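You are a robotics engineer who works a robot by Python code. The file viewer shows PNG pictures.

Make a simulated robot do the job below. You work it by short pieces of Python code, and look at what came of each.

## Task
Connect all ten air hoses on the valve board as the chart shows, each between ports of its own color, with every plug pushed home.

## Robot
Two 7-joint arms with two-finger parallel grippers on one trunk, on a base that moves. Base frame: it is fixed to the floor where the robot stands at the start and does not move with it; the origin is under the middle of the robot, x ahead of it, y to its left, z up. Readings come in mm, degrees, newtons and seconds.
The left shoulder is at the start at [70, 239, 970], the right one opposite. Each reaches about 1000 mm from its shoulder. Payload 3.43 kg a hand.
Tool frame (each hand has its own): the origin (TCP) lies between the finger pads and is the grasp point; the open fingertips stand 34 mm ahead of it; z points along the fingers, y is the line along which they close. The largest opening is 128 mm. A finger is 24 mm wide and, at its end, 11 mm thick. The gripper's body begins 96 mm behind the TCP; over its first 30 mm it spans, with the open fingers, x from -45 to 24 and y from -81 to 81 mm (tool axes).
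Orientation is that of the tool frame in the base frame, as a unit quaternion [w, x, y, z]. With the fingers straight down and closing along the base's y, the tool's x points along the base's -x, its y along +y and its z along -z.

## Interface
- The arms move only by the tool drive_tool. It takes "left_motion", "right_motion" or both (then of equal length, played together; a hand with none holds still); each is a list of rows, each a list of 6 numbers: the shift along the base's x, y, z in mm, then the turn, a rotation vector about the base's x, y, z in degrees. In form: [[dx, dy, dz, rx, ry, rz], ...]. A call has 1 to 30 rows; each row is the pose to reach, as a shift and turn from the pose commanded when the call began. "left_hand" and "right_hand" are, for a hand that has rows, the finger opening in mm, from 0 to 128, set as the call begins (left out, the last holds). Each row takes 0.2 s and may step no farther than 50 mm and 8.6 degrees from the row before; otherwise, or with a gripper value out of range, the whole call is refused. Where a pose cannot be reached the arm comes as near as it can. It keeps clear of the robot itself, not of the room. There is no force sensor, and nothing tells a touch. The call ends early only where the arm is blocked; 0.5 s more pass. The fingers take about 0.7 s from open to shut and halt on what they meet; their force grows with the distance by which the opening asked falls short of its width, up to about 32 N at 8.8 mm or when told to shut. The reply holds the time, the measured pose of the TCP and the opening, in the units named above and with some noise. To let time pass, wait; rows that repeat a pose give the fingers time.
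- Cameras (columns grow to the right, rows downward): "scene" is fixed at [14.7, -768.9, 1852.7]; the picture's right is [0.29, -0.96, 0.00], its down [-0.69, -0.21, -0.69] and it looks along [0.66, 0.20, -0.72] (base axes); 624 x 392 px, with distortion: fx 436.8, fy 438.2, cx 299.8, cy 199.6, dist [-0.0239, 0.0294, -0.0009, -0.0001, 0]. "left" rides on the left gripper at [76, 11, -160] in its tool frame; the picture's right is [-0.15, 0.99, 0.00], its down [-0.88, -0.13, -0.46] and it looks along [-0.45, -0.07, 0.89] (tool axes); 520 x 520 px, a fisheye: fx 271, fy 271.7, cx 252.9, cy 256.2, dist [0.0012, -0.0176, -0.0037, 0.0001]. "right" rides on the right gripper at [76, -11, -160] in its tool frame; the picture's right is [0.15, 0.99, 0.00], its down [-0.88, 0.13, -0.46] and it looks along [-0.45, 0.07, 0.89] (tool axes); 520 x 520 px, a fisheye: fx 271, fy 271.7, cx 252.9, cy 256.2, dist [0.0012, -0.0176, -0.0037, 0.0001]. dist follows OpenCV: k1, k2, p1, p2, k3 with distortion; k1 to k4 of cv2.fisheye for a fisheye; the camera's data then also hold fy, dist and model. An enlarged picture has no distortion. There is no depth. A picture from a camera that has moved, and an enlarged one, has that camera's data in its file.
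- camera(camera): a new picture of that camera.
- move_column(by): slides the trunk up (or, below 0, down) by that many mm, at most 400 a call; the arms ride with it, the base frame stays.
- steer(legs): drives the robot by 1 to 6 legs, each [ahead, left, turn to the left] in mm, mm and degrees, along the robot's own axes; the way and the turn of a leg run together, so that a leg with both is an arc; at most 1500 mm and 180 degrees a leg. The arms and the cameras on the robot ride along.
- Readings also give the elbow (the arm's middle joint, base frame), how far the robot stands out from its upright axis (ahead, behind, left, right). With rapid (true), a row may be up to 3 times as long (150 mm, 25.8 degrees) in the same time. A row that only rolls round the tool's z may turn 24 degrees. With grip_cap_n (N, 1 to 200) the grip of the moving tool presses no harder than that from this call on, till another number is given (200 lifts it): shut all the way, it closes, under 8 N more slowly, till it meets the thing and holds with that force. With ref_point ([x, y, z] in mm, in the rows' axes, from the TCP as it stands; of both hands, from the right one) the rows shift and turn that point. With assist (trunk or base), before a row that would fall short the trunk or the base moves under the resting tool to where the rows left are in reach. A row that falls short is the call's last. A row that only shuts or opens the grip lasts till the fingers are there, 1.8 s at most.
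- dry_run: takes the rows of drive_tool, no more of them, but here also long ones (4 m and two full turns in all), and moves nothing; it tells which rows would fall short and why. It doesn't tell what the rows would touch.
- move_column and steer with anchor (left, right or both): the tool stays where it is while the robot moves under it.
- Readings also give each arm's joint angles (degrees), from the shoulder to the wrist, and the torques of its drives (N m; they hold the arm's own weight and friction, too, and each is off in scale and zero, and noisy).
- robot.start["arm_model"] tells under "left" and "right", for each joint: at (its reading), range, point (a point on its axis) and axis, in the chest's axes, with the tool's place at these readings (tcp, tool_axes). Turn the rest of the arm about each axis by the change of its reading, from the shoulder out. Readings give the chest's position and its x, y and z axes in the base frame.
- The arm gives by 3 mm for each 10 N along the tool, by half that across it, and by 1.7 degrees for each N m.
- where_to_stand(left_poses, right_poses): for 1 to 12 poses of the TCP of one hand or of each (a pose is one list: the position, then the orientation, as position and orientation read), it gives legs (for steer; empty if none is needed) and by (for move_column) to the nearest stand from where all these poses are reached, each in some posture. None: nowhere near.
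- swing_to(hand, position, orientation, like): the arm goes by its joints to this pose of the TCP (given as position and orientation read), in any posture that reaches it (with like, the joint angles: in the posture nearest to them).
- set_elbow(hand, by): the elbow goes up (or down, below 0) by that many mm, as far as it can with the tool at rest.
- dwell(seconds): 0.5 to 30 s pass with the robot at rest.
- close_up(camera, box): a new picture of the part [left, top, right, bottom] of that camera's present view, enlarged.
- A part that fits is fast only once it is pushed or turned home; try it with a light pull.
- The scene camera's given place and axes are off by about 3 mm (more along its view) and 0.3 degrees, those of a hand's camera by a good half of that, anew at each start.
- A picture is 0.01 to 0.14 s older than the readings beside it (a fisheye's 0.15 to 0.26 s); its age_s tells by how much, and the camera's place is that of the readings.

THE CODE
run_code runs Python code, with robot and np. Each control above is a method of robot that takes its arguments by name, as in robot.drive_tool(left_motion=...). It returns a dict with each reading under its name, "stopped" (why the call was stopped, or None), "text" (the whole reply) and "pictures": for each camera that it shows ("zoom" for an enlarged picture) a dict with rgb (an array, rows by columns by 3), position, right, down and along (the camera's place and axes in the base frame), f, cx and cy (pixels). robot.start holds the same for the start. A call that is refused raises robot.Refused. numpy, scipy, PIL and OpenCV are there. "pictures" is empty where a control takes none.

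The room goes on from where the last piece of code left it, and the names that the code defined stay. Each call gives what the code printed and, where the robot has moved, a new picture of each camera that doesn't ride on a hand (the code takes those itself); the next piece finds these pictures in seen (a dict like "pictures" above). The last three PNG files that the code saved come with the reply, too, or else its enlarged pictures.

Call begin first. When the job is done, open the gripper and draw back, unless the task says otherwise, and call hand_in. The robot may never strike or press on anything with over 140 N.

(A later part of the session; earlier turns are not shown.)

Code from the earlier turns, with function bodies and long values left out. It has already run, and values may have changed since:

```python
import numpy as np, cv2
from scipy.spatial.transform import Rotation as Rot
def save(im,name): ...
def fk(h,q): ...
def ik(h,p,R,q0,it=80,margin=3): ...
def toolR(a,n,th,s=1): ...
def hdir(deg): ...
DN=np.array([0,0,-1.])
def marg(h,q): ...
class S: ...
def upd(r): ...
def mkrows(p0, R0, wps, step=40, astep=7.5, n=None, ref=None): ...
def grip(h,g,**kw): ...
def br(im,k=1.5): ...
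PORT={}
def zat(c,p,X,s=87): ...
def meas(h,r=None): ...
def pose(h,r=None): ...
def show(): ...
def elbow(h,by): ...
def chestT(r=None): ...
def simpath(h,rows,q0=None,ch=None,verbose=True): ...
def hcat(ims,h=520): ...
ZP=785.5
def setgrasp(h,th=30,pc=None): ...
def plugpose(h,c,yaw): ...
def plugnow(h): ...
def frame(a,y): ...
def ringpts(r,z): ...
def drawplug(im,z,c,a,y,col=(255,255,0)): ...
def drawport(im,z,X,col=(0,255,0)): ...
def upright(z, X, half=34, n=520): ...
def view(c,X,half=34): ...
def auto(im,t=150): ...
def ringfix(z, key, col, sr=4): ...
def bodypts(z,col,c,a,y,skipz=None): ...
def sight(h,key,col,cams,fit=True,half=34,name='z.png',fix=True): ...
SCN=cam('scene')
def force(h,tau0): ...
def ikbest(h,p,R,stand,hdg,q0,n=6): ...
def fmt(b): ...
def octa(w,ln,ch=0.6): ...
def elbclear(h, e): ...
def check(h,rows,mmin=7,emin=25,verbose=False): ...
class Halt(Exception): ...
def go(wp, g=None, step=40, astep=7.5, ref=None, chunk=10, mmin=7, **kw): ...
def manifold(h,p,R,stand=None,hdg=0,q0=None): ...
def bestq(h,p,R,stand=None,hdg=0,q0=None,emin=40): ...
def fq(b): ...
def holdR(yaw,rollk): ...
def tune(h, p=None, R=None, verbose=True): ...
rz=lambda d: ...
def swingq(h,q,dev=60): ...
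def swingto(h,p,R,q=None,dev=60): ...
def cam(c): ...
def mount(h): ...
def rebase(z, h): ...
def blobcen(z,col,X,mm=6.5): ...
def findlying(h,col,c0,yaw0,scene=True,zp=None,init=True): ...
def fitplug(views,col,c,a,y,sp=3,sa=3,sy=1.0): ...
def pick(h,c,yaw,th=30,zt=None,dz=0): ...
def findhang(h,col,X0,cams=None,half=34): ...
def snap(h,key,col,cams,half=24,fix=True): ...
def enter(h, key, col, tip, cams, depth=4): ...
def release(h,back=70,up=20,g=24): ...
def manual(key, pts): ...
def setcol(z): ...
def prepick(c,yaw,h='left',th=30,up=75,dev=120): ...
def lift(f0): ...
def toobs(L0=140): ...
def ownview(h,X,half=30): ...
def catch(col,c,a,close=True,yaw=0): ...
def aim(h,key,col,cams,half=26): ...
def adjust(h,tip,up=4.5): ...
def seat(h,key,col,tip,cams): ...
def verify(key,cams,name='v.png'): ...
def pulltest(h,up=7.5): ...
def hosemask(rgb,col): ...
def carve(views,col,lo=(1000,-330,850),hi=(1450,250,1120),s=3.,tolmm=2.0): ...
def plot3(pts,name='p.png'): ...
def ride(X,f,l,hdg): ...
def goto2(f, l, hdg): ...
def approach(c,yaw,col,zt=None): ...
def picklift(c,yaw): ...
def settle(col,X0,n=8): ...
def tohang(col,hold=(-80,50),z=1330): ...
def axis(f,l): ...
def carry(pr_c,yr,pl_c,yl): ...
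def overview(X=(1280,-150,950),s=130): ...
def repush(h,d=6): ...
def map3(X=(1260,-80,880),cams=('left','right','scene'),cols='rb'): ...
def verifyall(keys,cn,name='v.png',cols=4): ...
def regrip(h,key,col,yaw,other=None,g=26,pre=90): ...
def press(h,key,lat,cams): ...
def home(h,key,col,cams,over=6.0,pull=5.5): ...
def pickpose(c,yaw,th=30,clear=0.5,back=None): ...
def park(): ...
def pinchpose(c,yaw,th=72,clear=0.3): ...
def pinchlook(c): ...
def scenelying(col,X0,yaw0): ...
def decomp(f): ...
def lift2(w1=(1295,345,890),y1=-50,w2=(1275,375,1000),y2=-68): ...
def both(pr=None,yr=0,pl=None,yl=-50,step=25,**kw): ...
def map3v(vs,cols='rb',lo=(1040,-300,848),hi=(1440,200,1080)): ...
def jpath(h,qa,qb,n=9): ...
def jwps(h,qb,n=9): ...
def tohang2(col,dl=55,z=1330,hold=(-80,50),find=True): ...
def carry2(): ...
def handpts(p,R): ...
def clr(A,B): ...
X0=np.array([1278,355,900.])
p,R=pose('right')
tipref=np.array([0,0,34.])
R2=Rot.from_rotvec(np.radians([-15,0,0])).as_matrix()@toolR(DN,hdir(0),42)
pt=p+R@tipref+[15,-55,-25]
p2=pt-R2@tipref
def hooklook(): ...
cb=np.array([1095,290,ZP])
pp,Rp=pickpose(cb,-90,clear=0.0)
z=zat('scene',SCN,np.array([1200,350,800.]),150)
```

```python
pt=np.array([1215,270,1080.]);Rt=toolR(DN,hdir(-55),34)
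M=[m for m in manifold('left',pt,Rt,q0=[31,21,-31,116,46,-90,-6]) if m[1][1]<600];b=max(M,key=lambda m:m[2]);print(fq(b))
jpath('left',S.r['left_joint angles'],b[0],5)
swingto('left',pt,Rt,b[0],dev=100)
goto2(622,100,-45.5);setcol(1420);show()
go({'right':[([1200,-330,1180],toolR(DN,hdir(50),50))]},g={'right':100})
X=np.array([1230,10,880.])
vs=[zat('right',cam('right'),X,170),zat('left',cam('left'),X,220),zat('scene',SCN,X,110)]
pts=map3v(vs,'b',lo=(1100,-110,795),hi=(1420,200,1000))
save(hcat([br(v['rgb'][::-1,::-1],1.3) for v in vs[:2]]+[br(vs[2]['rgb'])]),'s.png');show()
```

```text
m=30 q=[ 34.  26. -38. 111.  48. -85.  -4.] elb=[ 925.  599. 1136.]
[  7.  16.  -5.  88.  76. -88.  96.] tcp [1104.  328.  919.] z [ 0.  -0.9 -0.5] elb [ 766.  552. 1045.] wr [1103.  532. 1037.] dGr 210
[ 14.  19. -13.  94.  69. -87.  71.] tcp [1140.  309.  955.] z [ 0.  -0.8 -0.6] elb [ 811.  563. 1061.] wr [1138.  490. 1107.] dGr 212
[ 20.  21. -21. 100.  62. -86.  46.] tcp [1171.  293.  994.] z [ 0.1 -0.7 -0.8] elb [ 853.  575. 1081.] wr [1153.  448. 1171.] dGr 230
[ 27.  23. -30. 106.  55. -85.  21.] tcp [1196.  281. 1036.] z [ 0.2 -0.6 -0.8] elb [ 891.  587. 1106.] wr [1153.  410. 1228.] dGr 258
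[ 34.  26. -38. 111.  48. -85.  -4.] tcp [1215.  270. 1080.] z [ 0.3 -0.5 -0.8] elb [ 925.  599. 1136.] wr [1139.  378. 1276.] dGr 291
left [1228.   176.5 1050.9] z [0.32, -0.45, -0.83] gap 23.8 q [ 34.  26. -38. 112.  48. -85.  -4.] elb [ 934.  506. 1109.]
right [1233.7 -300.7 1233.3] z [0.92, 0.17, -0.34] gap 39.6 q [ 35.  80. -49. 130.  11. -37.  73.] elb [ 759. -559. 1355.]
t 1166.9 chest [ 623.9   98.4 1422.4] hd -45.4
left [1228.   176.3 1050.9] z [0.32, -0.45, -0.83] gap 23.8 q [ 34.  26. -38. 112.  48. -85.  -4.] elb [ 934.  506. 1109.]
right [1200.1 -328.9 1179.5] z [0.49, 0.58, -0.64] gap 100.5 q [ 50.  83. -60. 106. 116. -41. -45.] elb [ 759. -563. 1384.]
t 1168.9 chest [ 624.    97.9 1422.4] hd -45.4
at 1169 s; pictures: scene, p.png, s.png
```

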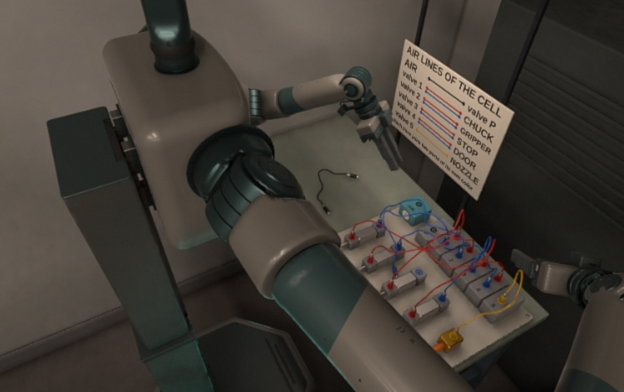

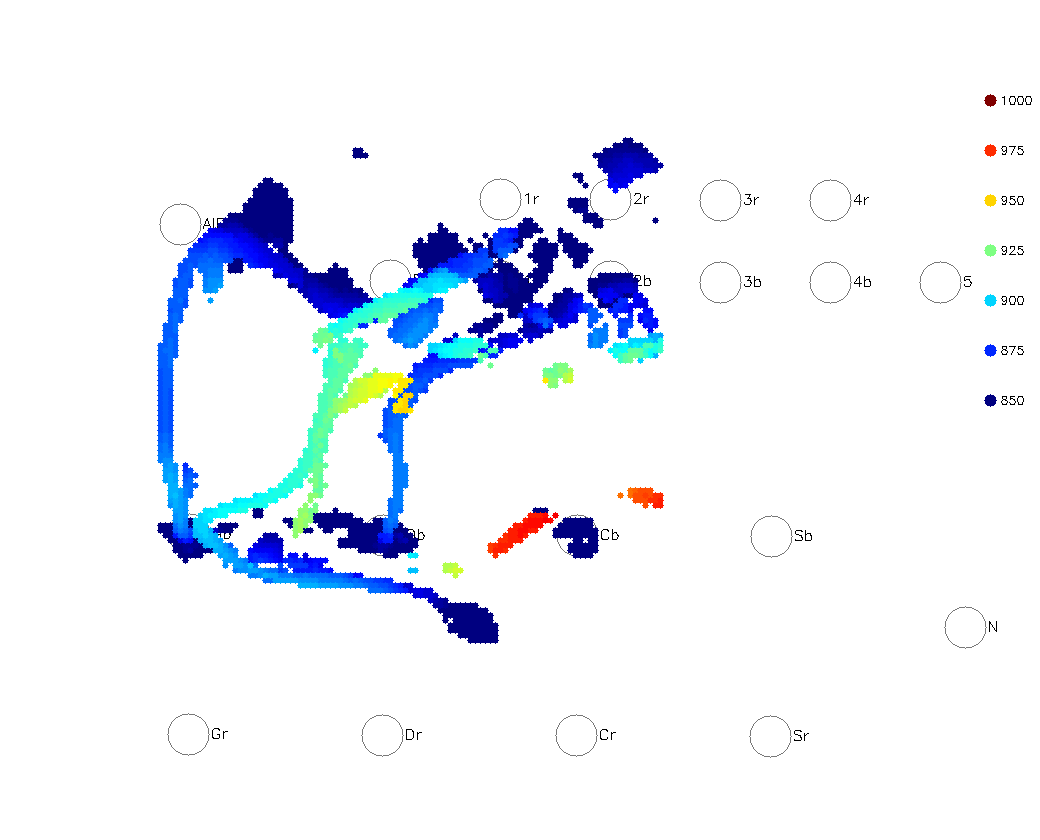

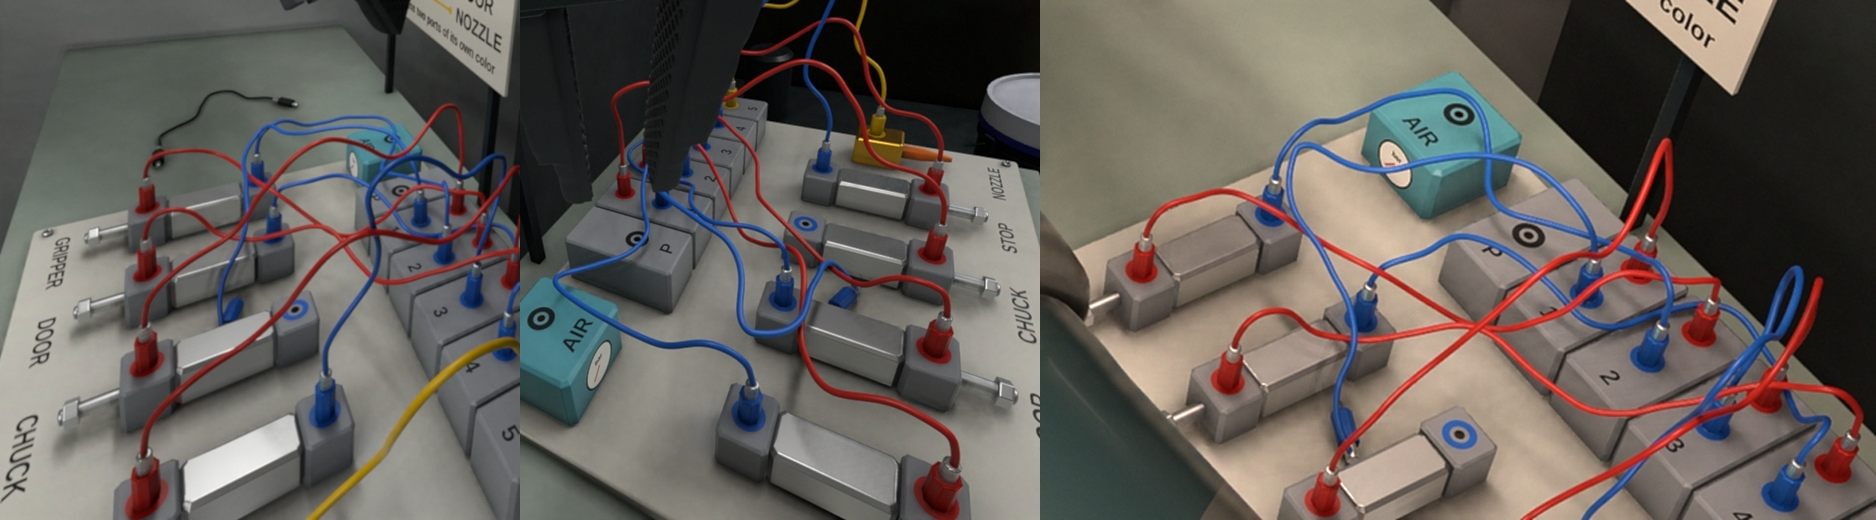

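```python
go({'left':[([1245,130,1020],toolR(DN,hdir(-45),34))]})
verifyall(['1b','1r','2b','2r'],'scene','v.png');verifyall(['1b','1r','2b','2r'],'right','w.png');verifyall(['1b','1r','2b','2r'],'left','x.png')
```

```text
at 1170 s; pictures: scene, v.png, w.png, x.png
```

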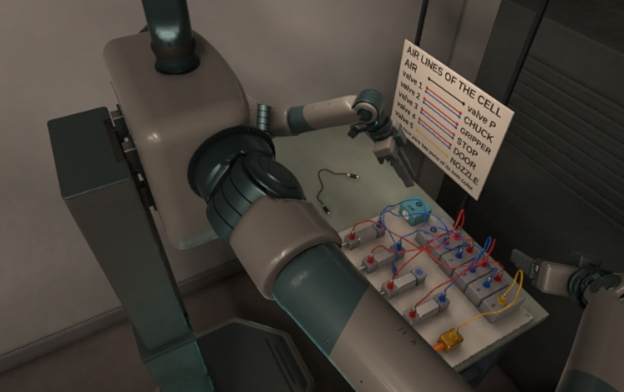

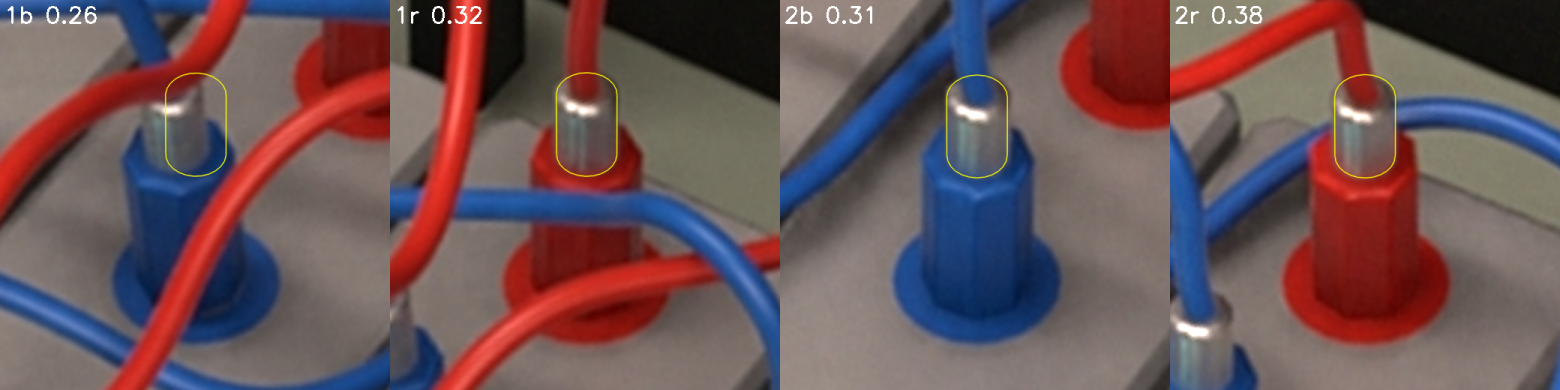

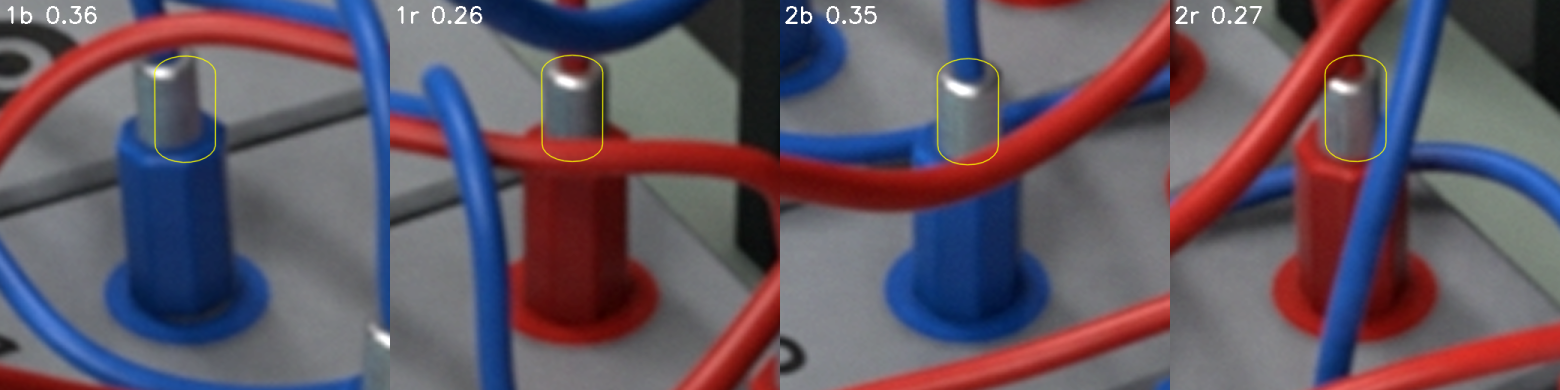

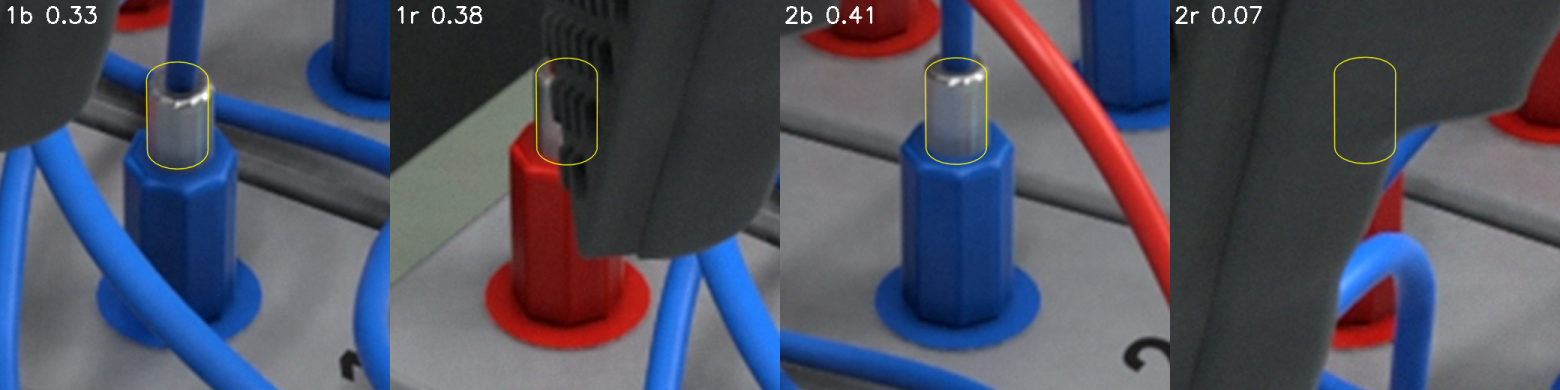

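```python
PCL=np.array([-3.0,0,33.8]);setgrasp('left',30,PCL)
a1=axis(3.4,-4.0);c1=PORT['1b']+[-0.7,0.85,12.6];Rg=toolR(a1,hdir(-25),30);pg=c1-Rg@PCL
print(fq(bestq('left',pg,Rg)))
go({'left':[(pg-Rg[:,2]*90+[0,15,40],Rg)]},g={'left':24},step=25)
go({'left':[(pg-Rg[:,2]*40,Rg)]},step=15)
def gripview(h,c,other,name='z.png'):
    cc,aa,yy=plugnow(h);v=ownview(h,c);im=auto(v['rgb']);drawplug(im,v,cc,aa,yy,(0,255,255))
    save(hcat([im]+[auto(view(o,c+[0,0,15],45)['rgb']) for o in other]),name)
gripview('left',c1,['right','scene']);show()
```

```text
m=25 q=[ 40.   2. -65.  72.  17. -61.  40.] elb=[ 979.  322. 1100.]
left [1266.9   -7.8  913.7] z [0.5, -0.27, -0.82] gap 23.8 q [ 29.  -1. -47.  84.   8. -71.  26.] elb [ 920.  303. 1059.]
right [1200.7 -329.  1178.1] z [0.49, 0.58, -0.65] gap 100.5 q [ 51.  83. -60. 106. 115. -41. -44.] elb [ 759. -563. 1384.]
t 1173.5 chest [ 625.7   97.8 1421.8] hd -45.4
at 1173 s; pictures: scene, z.png
```

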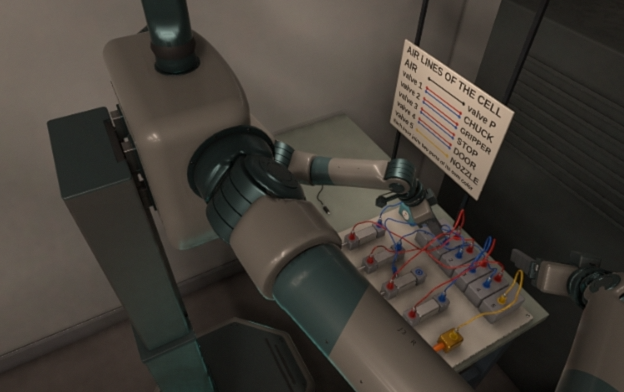

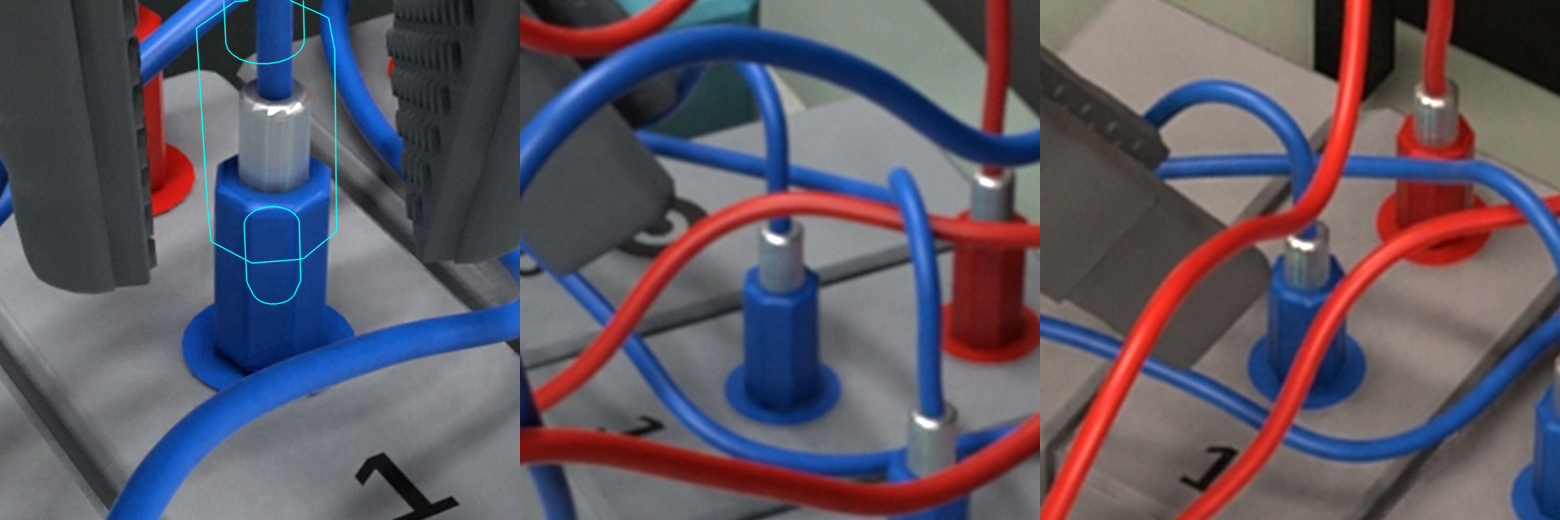

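```python
a1=axis(1,-1);c1=PORT['1b']+[-0.2,0.2,12.8];Rg=toolR(a1,hdir(-25),30);pg=c1-Rg@PCL
go({'left':[(pg-Rg[:,2]*16,Rg)]},step=8);gripview('left',c1,['right','scene'],'e.png')
go({'left':[(pg,Rg)]},step=5,fz=False);gripview('left',c1,['right','scene']);print(meas('left')[0]-pose('left')[0],S.r['left_finger_gap'])
```

```text
[1.1 1.3 0.2] 23.8
at 1176 s; pictures: scene, e.png, z.png
```

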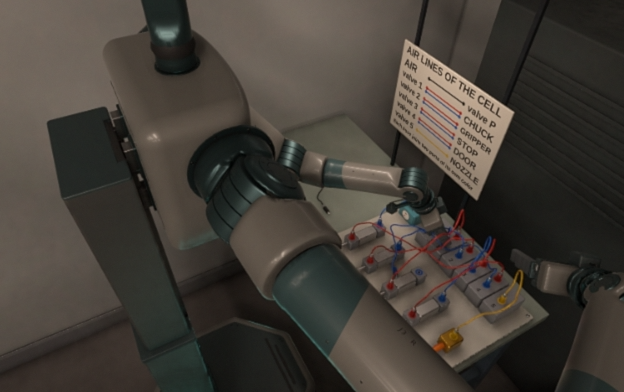

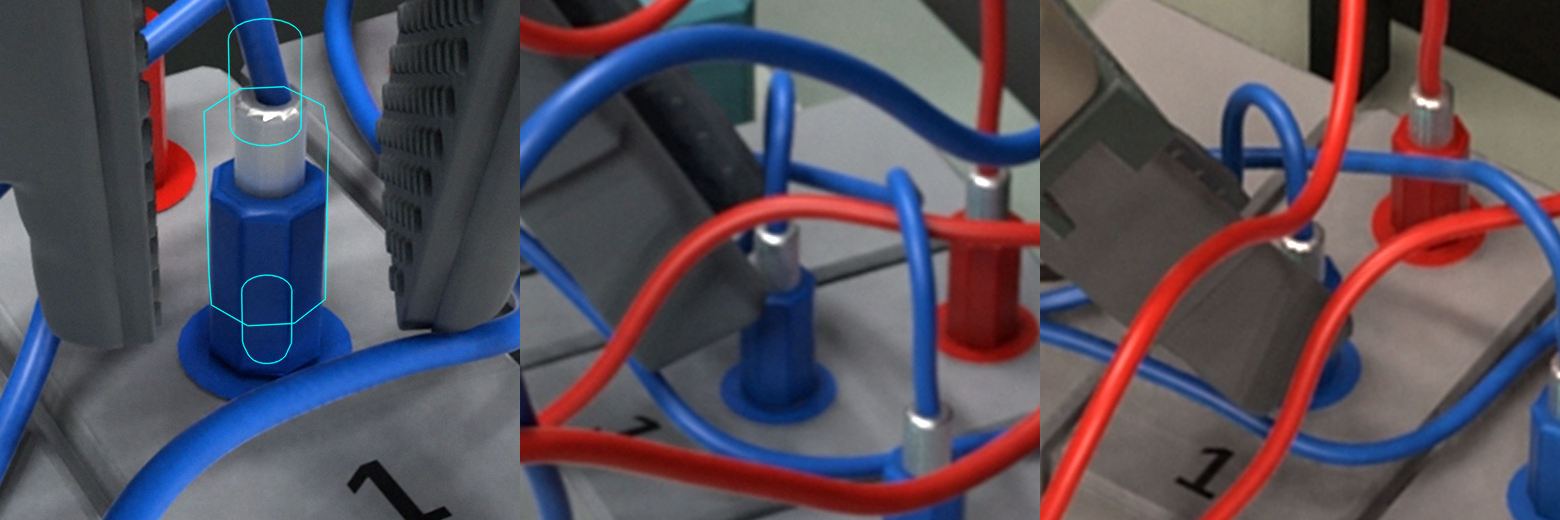

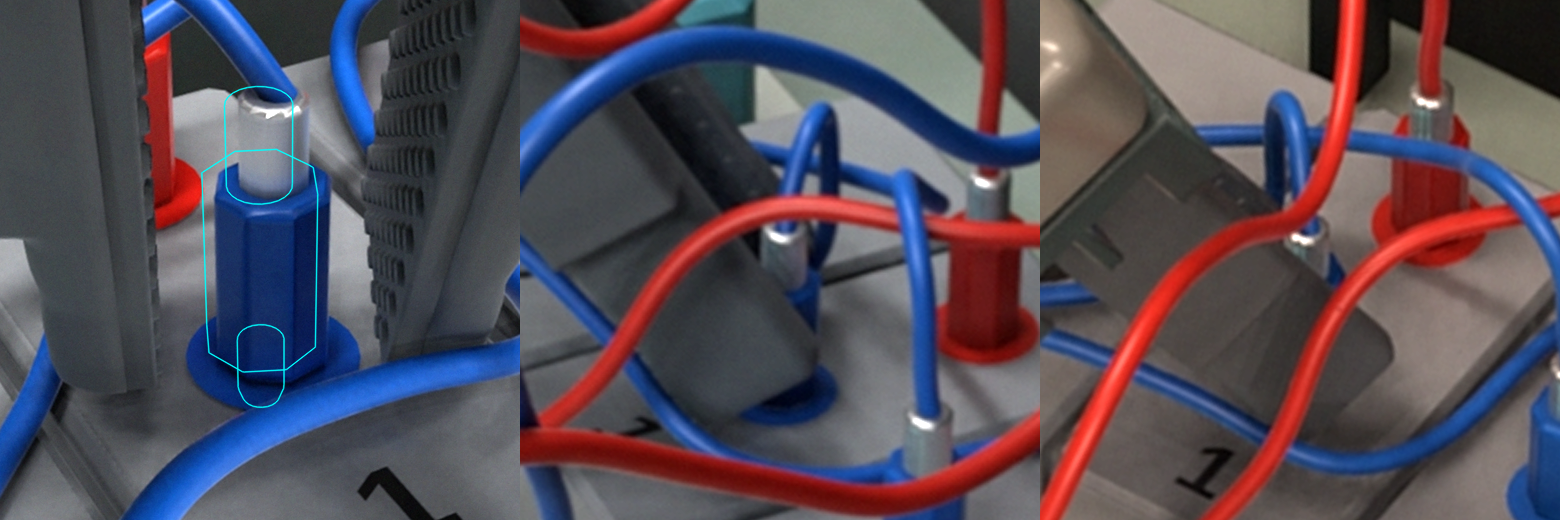

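```python
p,R=pose('left');go({'left':[(p+1.4*np.array([-0.42,-0.9,0]),R)]},step=3,fz=False)
print('gap',grip('left',0));S.tau0=np.array(S.r['left_joint torques']);m0=meas('left')[0];p,R=pose('left')
for dz in (4,8,12,16,22):
    go({'left':[(p+[0,0,dz],R)]},step=2,fz=False,tol=20);f=force('left',S.tau0);m=meas('left')[0]-m0;print(dz,m.round(1),f.round(1))
    if np.linalg.norm(f)>26: break
gripview('left',plugnow('left')[0],['right','scene'])
```

```text
gap 12.1
4 [ 0.1 -0.6  0.5] [-1.8  1.6  8.9]
8 [ 0.7 -2.3  8.3] [ 0.1  0.7 -0.8]
12 [-0.1 -1.9 12. ] [-1.3  1.3  0.5]
16 [ 1.  -0.7 15.8] [-0.7  1.5  1.1]
22 [-1.1 -0.5 22.4] [-0.8  1.5  0.1]
at 1183 s; pictures: scene, z.png
```

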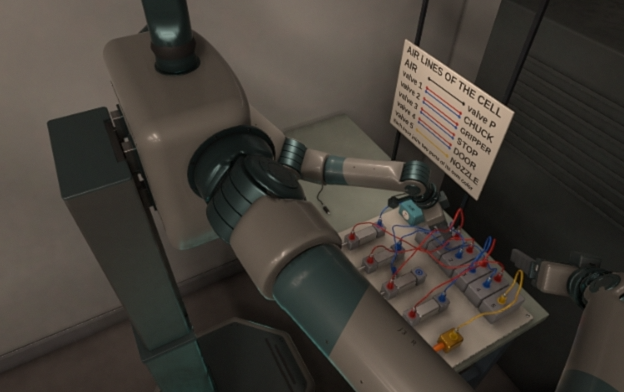

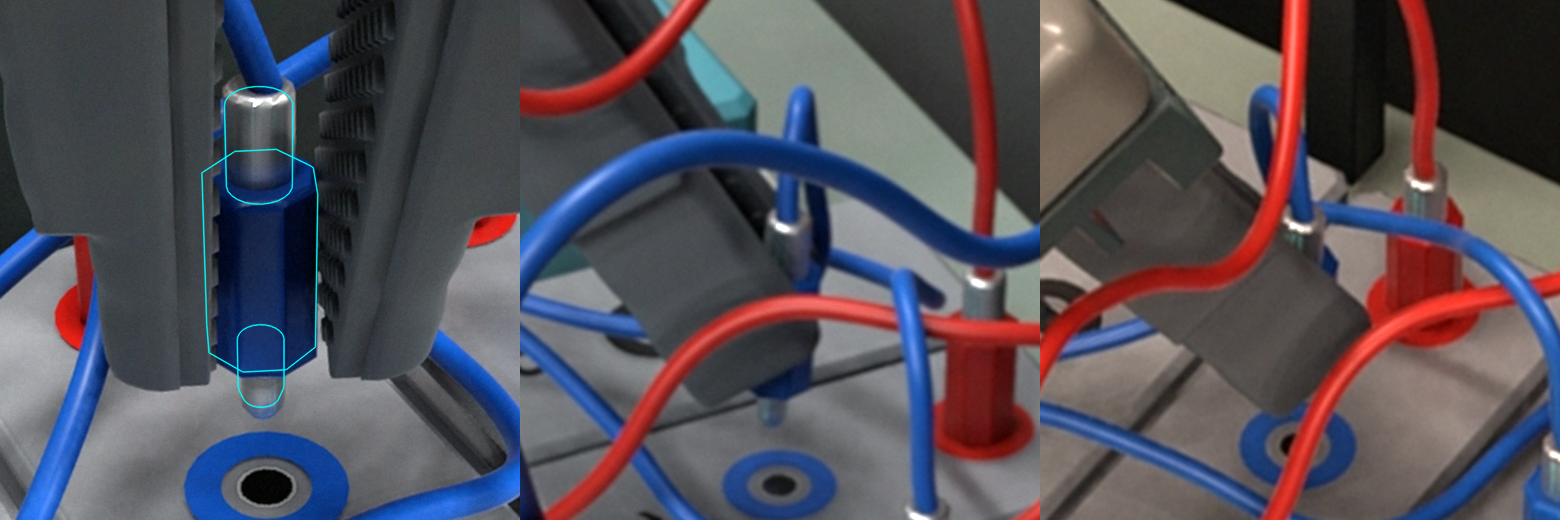

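```python
go({'right':[([1200,-380,1200],toolR(DN,hdir(50),50))]})
go({'left':[plugpose('left',[1295,-15,930],-28),plugpose('left',[1250,15,1040],-45)]},ref=dict(S.pc),step=15)
s1=zat('scene',SCN,(1220,20,930),130)
w=[((1220,20,1150),holdR(-80,75)@np.eye(3))]
for w in ([plugpose('left',[1215,10,1120],-58),((1225,-5,1260),holdR(-80,50)),((1225,-5,1380),holdR(-80,50))],):
    o=simpath('left',mkrows(*pose('left'),w,step=25),verbose=False)
    for k in o[::3]+o[-1:]: print(k[1],k[0].round(),k[2].round(),round(marg('left',k[0])))
save(hcat([br(s1['rgb'],1.3),br(cam('right')['rgb'][::-1,::-1],1.4)],600),'s.png')
```

```text
True [ 40.   5. -43. 105.  32. -98.   9.] [ 990.  350. 1108.] 17
True [  45.    5.  -41.  110.   42. -105.    5.] [1014.  349. 1133.] 10
True [  41.    1.  -32.  109.   44. -105.   18.] [ 999.  326. 1117.] 10
True [  38.   -3.  -23.  109.   45. -105.   32.] [ 981.  300. 1102.] 10
True [  34.   -8.  -16.  111.   44. -103.   46.] [ 959.  267. 1089.] 12
True [  31.  -14.  -10.  114.   40. -101.   60.] [ 933.  227. 1080.] 9
True [ 27. -20.  -6. 117.  34. -98.  75.] [ 906.  186. 1078.] 3
True [ 25. -20. -10. 121.  29. -90.  98.] [ 892.  184. 1070.] 3
True [ 34. -20. -11. 122.  29. -97. 107.] [ 946.  184. 1107.] 3
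True [  41.  -20.  -11.  122.   30. -101.  112.] [ 981.  183. 1139.] 3
at 1188 s; pictures: scene, s.png
```

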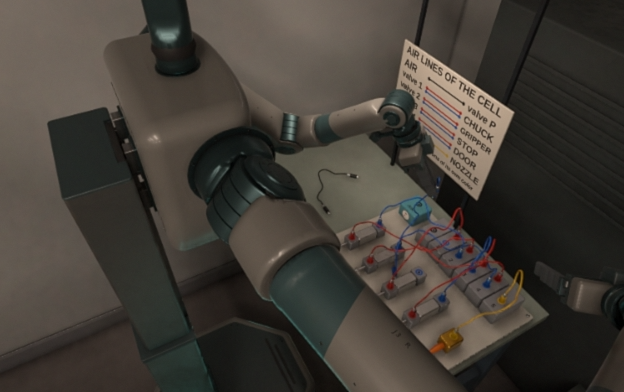

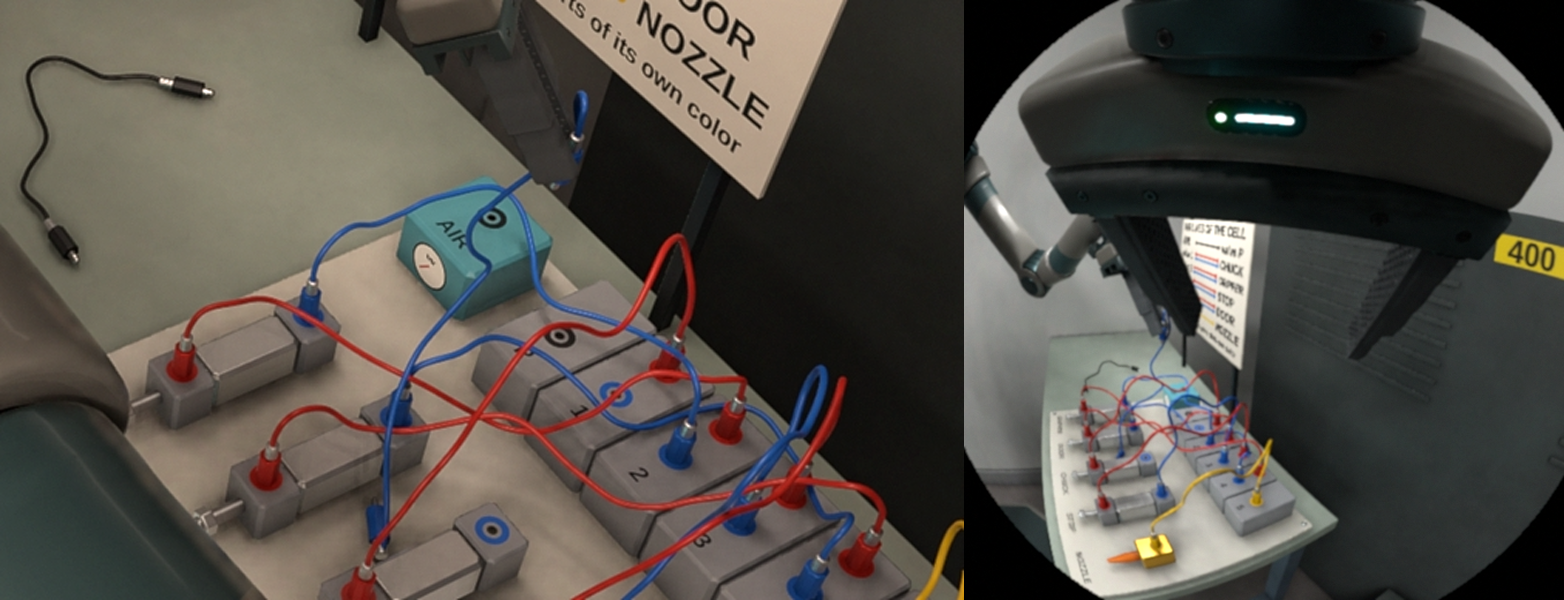

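```python
q0=[37,0,-15,117,45,-83,113]
for pt in ([1225,10,1230],[1225,10,1300],[1225,10,1390],[1270,60,1390]):
    print(pt,fq(bestq('left',pt,holdR(-80,50),q0=q0)))
b=bestq('left',[1225,10,1230],holdR(-80,50),q0=q0);jpath('left',S.r['left_joint angles'],b[0],6)
```

```text
[1225, 10, 1230] m=24 q=[ 28.   2. -26. 120.  37. -73. 117.] elb=[ 922.  337. 1055.]
[1225, 10, 1300] m=21 q=[ 36.   1. -25. 123.  38. -81. 124.] elb=[ 972.  327. 1092.]
[1225, 10, 1390] m=21 q=[ 48.  -1. -24. 123.  41. -89. 131.] elb=[1033.  314. 1156.]
[1270, 60, 1390] m=27 q=[ 49.   4. -18. 117.  48. -86. 125.] elb=[1039.  352. 1163.]
[ 39.   5. -44. 104.  29. -96.  11.] tcp [1234.   31. 1071.] z [ 0.4 -0.3 -0.9] elb [ 981.  350. 1100.] wr [1149.  115. 1275.] dGr 273
[ 37.   4. -40. 107.  31. -91.  32.] tcp [1232.   15. 1098.] z [ 0.4 -0.5 -0.8] elb [ 970.  347. 1090.] wr [1140.  128. 1284.] dGr 298
[ 34.   4. -37. 111.  32. -87.  53.] tcp [1230.    4. 1128.] z [ 0.4 -0.6 -0.7] elb [ 959.  345. 1081.] wr [1131.  143. 1291.] dGr 326
[ 32.   3. -33. 114.  34. -82.  74.] tcp [1229.   -1. 1161.] z [ 0.5 -0.7 -0.6] elb [ 947.  342. 1072.] wr [1122.  160. 1297.] dGr 354
[ 30.   3. -30. 117.  36. -77.  96.] tcp [1227.    1. 1195.] z [ 0.5 -0.7 -0.5] elb [ 935.  339. 1064.] wr [1111.  177. 1302.] dGr 381
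[ 28.   2. -26. 120.  37. -73. 117.] tcp [1225.   10. 1230.] z [ 0.5 -0.8 -0.3] elb [ 922.  337. 1055.] wr [1101.  196. 1306.] dGr 409
at 1188 s; pictures: none, as the robot has not moved
```

```python
pt=np.array([1215,5,1165.]);Rh=holdR(-80,50);b=bestq('left',pt,Rh,q0=q0);print(fq(b))
swingto('left',pt,Rh,b[0],dev=70)
ims=[br(zat('scene',SCN,(1170,0,900),110)['rgb'],1.3)]
S.tau0=np.array(S.r['left_joint torques'])
for z in (1230,1290):
    go({'left':[([1205,-5,z],Rh)]},step=12,mmin=6);ims.append(br(zat('scene',SCN,(1170,0,900),110)['rgb'],1.3))
save(hcat(ims,400),'s.png');show()
```

```text
m=26 q=[ 21.   3. -27. 118.  36. -65. 111.] elb=[ 874.  341. 1029.]
posture differs [ 21.   3. -27. 118.  36. -65. 111.] [ 40.  24. -56. 118.  30. -46. 146.]
left [1203.7   -3.9 1288.3] z [0.53, -0.78, -0.33] gap 12.1 q [ 51.  20. -52. 126.  36. -63. 153.] elb [1027.  458. 1176.]
right [1200.3 -379.8 1196.3] z [0.49, 0.58, -0.65] gap 100.5 q [ 50.  85. -57. 100. 123. -47. -53.] elb [ 746. -564. 1389.]
t 1195.1 chest [ 625.9   98.1 1418.2] hd -45.4
at 1195 s; pictures: scene, s.png
```

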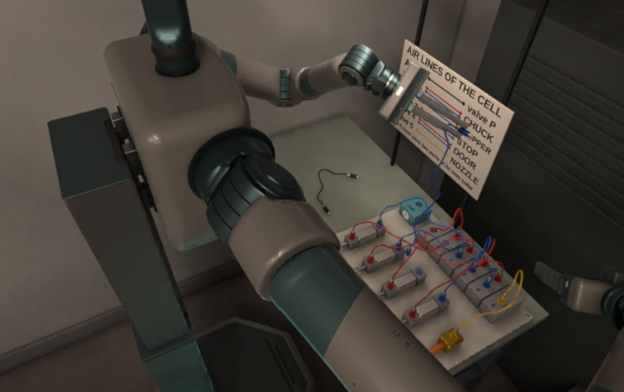

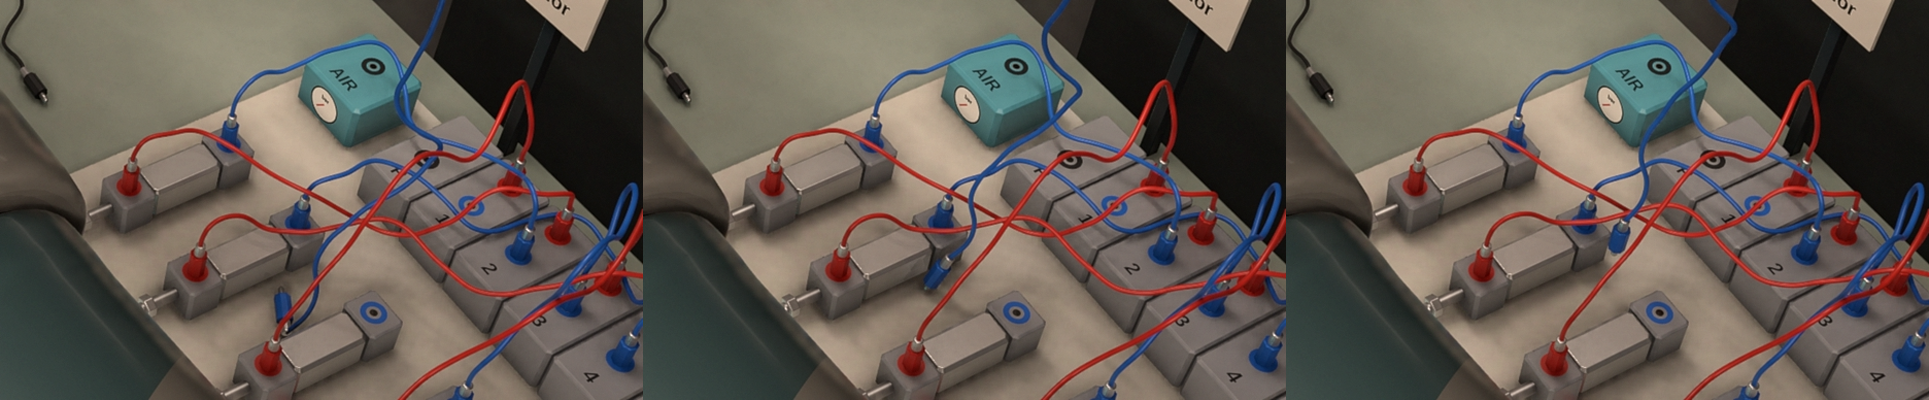

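```python
elbow('left',-70);show()
go({'left':[([1185,-30,1300],Rh)]},step=10,mmin=6);ims=[br(zat('scene',SCN,(1200,0,920),110)['rgb'],1.3)]
go({'left':[([1190,-30,1345],Rh)]},step=8,mmin=6);ims.append(br(zat('scene',SCN,(1200,0,920),110)['rgb'],1.3))
go({'left':[([1215,-10,1400],Rh)]},step=10,mmin=6);ims.append(br(zat('scene',SCN,(1200,0,920),110)['rgb'],1.3))
save(hcat(ims,400),'s.png');show()
```

```text
left [1205.2   -3.3 1289.2] z [0.53, -0.78, -0.32] gap 12.1 q [ 40.   9. -36. 126.  36. -74. 136.] elb [ 984.  381. 1108.]
right [1200.5 -379.4 1196.3] z [0.49, 0.58, -0.65] gap 100.5 q [ 50.  85. -57. 100. 123. -46. -53.] elb [ 749. -565. 1390.]
t 1197.2 chest [ 625.8   97.6 1419.3] hd -45.4
left [1216.6   -9.3 1400.7] z [0.52, -0.79, -0.32] gap 12.1 q [ 53.   4. -32. 123.  42. -84. 140.] elb [1053.  350. 1186.]
right [1200.3 -379.8 1196.3] z [0.49, 0.58, -0.65] gap 100.5 q [ 50.  85. -57. 100. 123. -46. -53.] elb [ 750. -565. 1392.]
t 1202.7 chest [ 626.1   97.2 1419.1] hd -45.4
at 1203 s; pictures: scene, s.png
```

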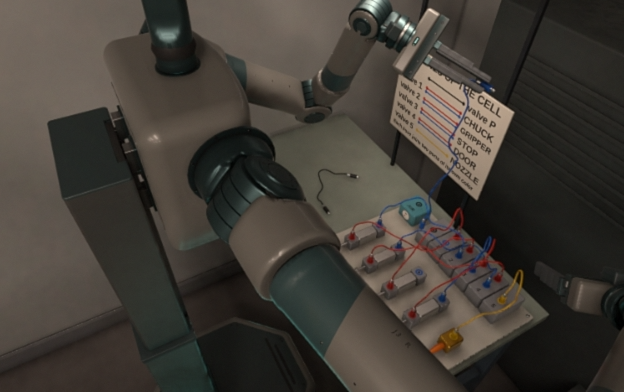

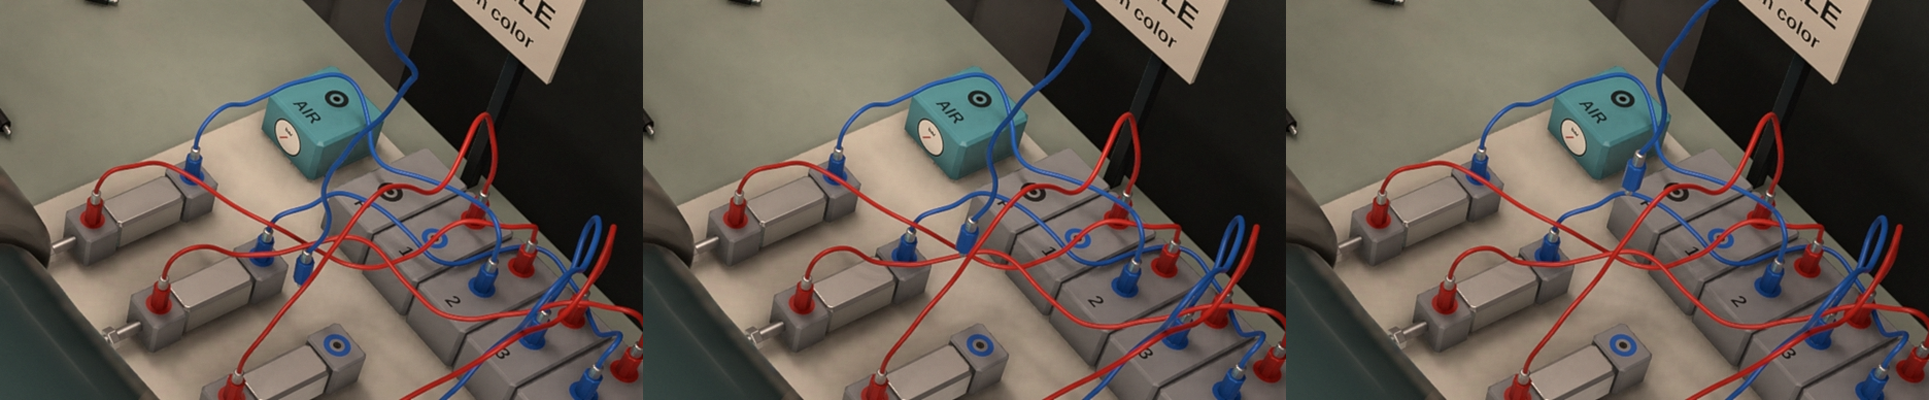

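```python
go({'left':[([1275,105,1400],Rh)]},step=12)
def safeswing(h,p,R,q0,zmin=1090,lmax=10,dev=130):
    cc,C=chestT();q,ok=ik(h,C.T@(np.array(p,float)-cc),C.T@R,np.array(q0,float));assert ok
    qa=np.array(S.r[h+'_joint angles'],float)
    for s in np.linspace(0,1,21):
        t,Rr,P,A=fk(h,(1-s)*qa+s*q);t=C@t+cc
        if t[1]<lmax and t[2]<zmin: print('too low',t);raise Halt()
    swingto(h,np.array(p,float),R,q,dev=dev)
safeswing('right',[1170,-200,1200],toolR(DN,hdir(15),55),[40,65,-55,128,30,-60,55]);grip('right',50);show()
go({'right':[([1165,20,1110],toolR(DN,hdir(5),45)),([1178,90,1050],toolR(DN,hdir(0),36))]},step=30);show()
upd(robot.dwell(seconds=4))
X0=np.array([1272,105,965.])
save(hcat([auto(view('right',X0,70)['rgb']),auto(view('scene',X0,70)['rgb']),br(cam('right')['rgb'][::-1,::-1],1.3)]),'z.png')
```

```text
Traceback (most recent call last):
  File "code252", line 9, in <module>
    safeswing('right',[1170,-200,1200],toolR(DN,hdir(15),55),[40,65,-55,128,30,-60,55]);grip('right',50);show()
    ~~~~~~~~~^^^^^^^^^^^^^^^^^^^^^^^^^^^^^^^^^^^^^^^^^^^^^^^^^^^^^^^^^^^^^^^^^^^^^^^^^^
  File "code252", line 3, in safeswing
    cc,C=chestT();q,ok=ik(h,C.T@(np.array(p,float)-cc),C.T@R,np.array(q0,float));assert ok
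                                                                                        ^^
AssertionError
at 1208 s; pictures: scene
```

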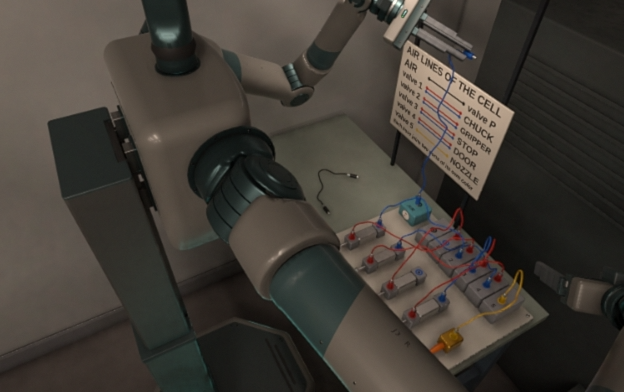

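```python
safeswing('right',[1235,-180,1180],toolR(DN,hdir(12),52),[42,60,-55,125,35,-65,55]);grip('right',50);show()
go({'right':[([1200,-30,1125],toolR(DN,hdir(8),46)),([1178,85,1050],toolR(DN,hdir(3),38))]},step=30);show()
upd(robot.dwell(seconds=3))
X0=np.array([1272,105,965.])
save(hcat([auto(view('right',X0,70)['rgb']),auto(view('scene',X0,70)['rgb']),br(cam('right')['rgb'][::-1,::-1],1.3)]),'z.png')
```

```text
left [1277.1  105.4 1399.6] z [0.53, -0.78, -0.32] gap 12.1 q [ 53.  15. -21. 118.  57. -80. 130.] elb [1044.  437. 1191.]
right [1234.7 -180.6 1179.3] z [0.77, 0.17, -0.62] gap 50.7 q [ 45.  59. -51. 132.  32. -70.  54.] elb [ 871. -498. 1262.]
t 1215.4 chest [ 626.4   99.8 1417.4] hd -45.4
left [1277.   106.2 1398. ] z [0.53, -0.78, -0.32] gap 12.1 q [ 52.  15. -22. 118.  57. -80. 130.] elb [1045.  438. 1191.]
right [1178.9   88.7 1052.3] z [0.61, 0.03, -0.79] gap 50.7 q [  43.   16.  -68.  121.   11. -105.   69.] elb [ 984. -232. 1120.]
t 1219.5 chest [ 626.6   99.6 1419.9] hd -45.4
at 1222 s; pictures: scene, z.png
```

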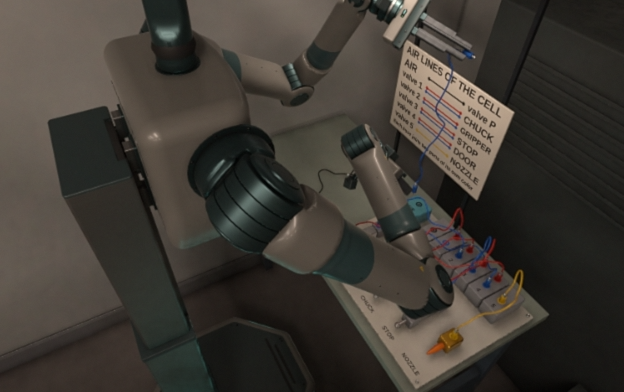

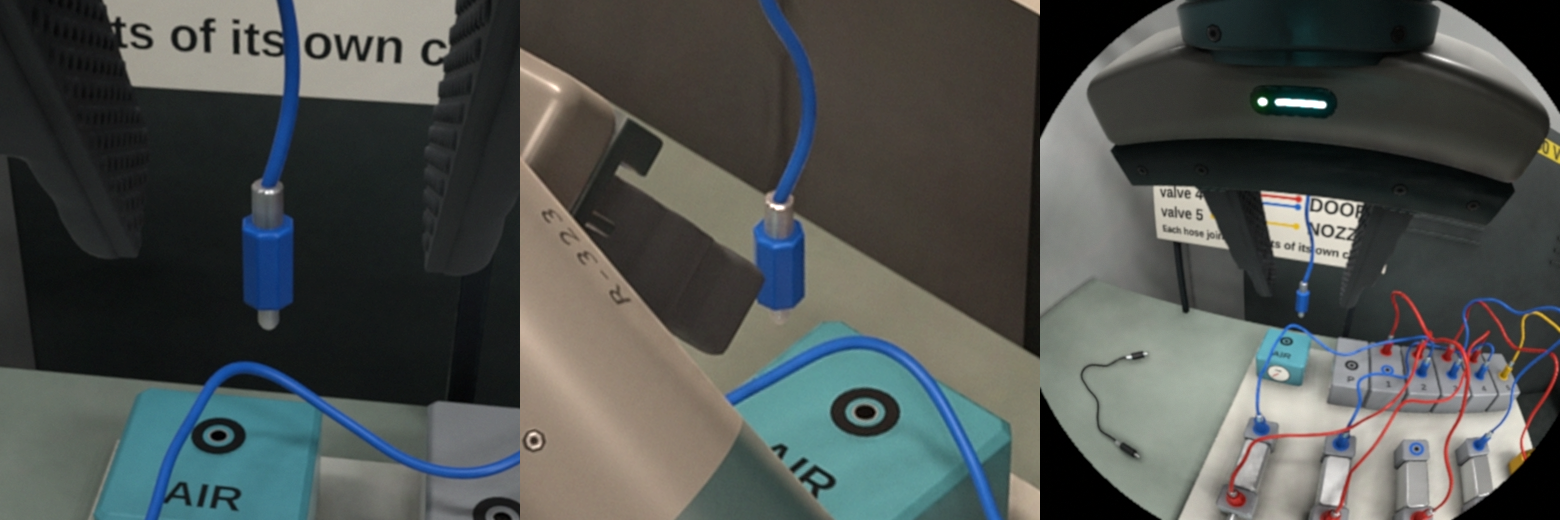

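```python
go({'left':[([1275,105,1375],Rh)],'right':[([1172,95,1020],toolR(DN,hdir(0),35))]},step=8)
upd(robot.dwell(seconds=2));settle('b',np.array([1272,103,938.]))
c,a=findhang('right','b',(1272,103,938));show()
```

```text
[[264.3, 266.8], [264.3, 267.0], [264.5, 266.9]]
tri [1267.3  103.3  940.4] [1.22, 1.22]
[1267.8  104.   942.6] [  1.5  -1.  -57.3]
left [1273.9  102.1 1374.3] z [0.53, -0.78, -0.32] gap 12.1 q [ 49.  15. -22. 118.  55. -78. 128.] elb [1027.  435. 1171.]
right [1171.6   96.1 1019. ] z [0.57, -0.0, -0.82] gap 50.7 q [  41.   14.  -69.  117.   11. -105.   72.] elb [ 973. -218. 1109.]
t 1230.6 chest [ 627.1  100.5 1419.9] hd -45.4
at 1231 s; pictures: scene, z.png
```

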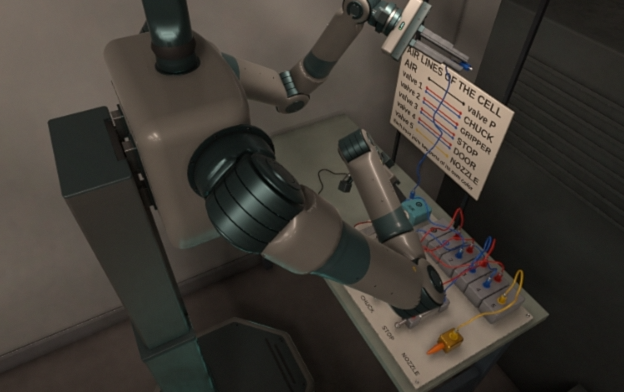

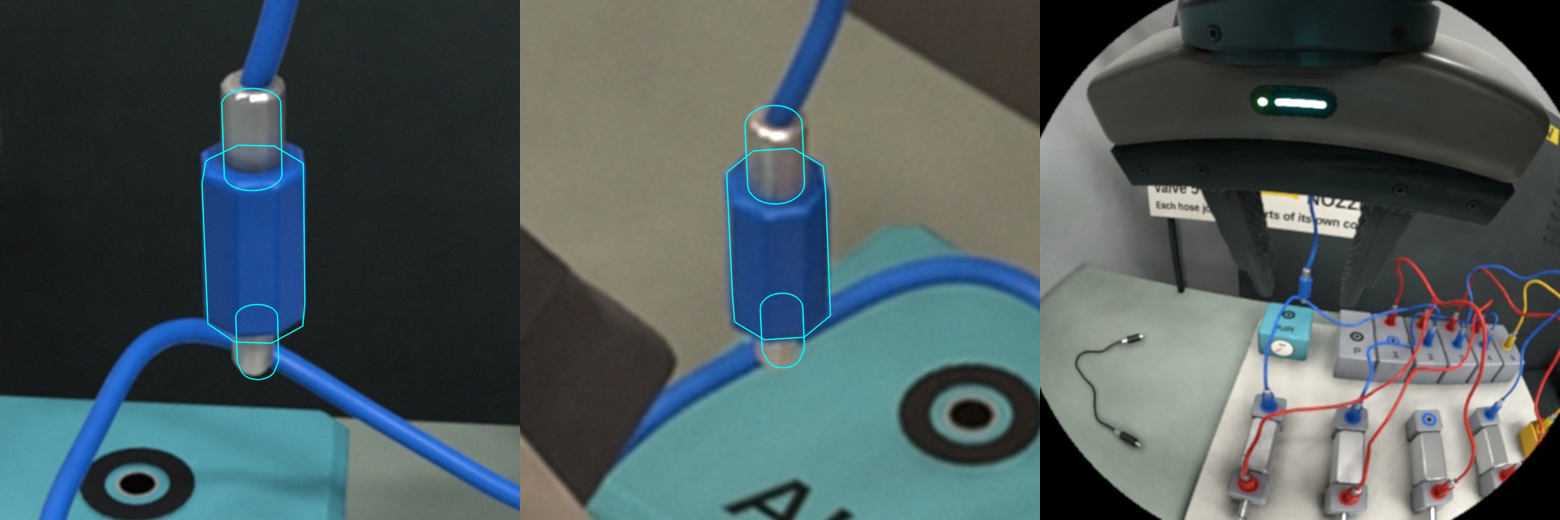

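```python
c2=c+[-1.0,0,1.5];a2=axis(0.7,-0.2)
catch('b',c2,a2,close=False);show()
```

```text
shift [-0.1 -0.3  0. ]
left [1273.8  102.4 1374.5] z [0.53, -0.78, -0.32] gap 12.1 q [ 49.  15. -22. 119.  55. -78. 129.] elb [1031.  435. 1172.]
right [1248.3  102.8  970.4] z [0.51, -0.01, -0.86] gap 38.6 q [ 43.  12. -66.  98.  16. -92.  66.] elb [ 988. -199. 1119.]
t 1234.1 chest [ 626.1   99.4 1418.6] hd -45.4
at 1234 s; pictures: scene, z.png
```

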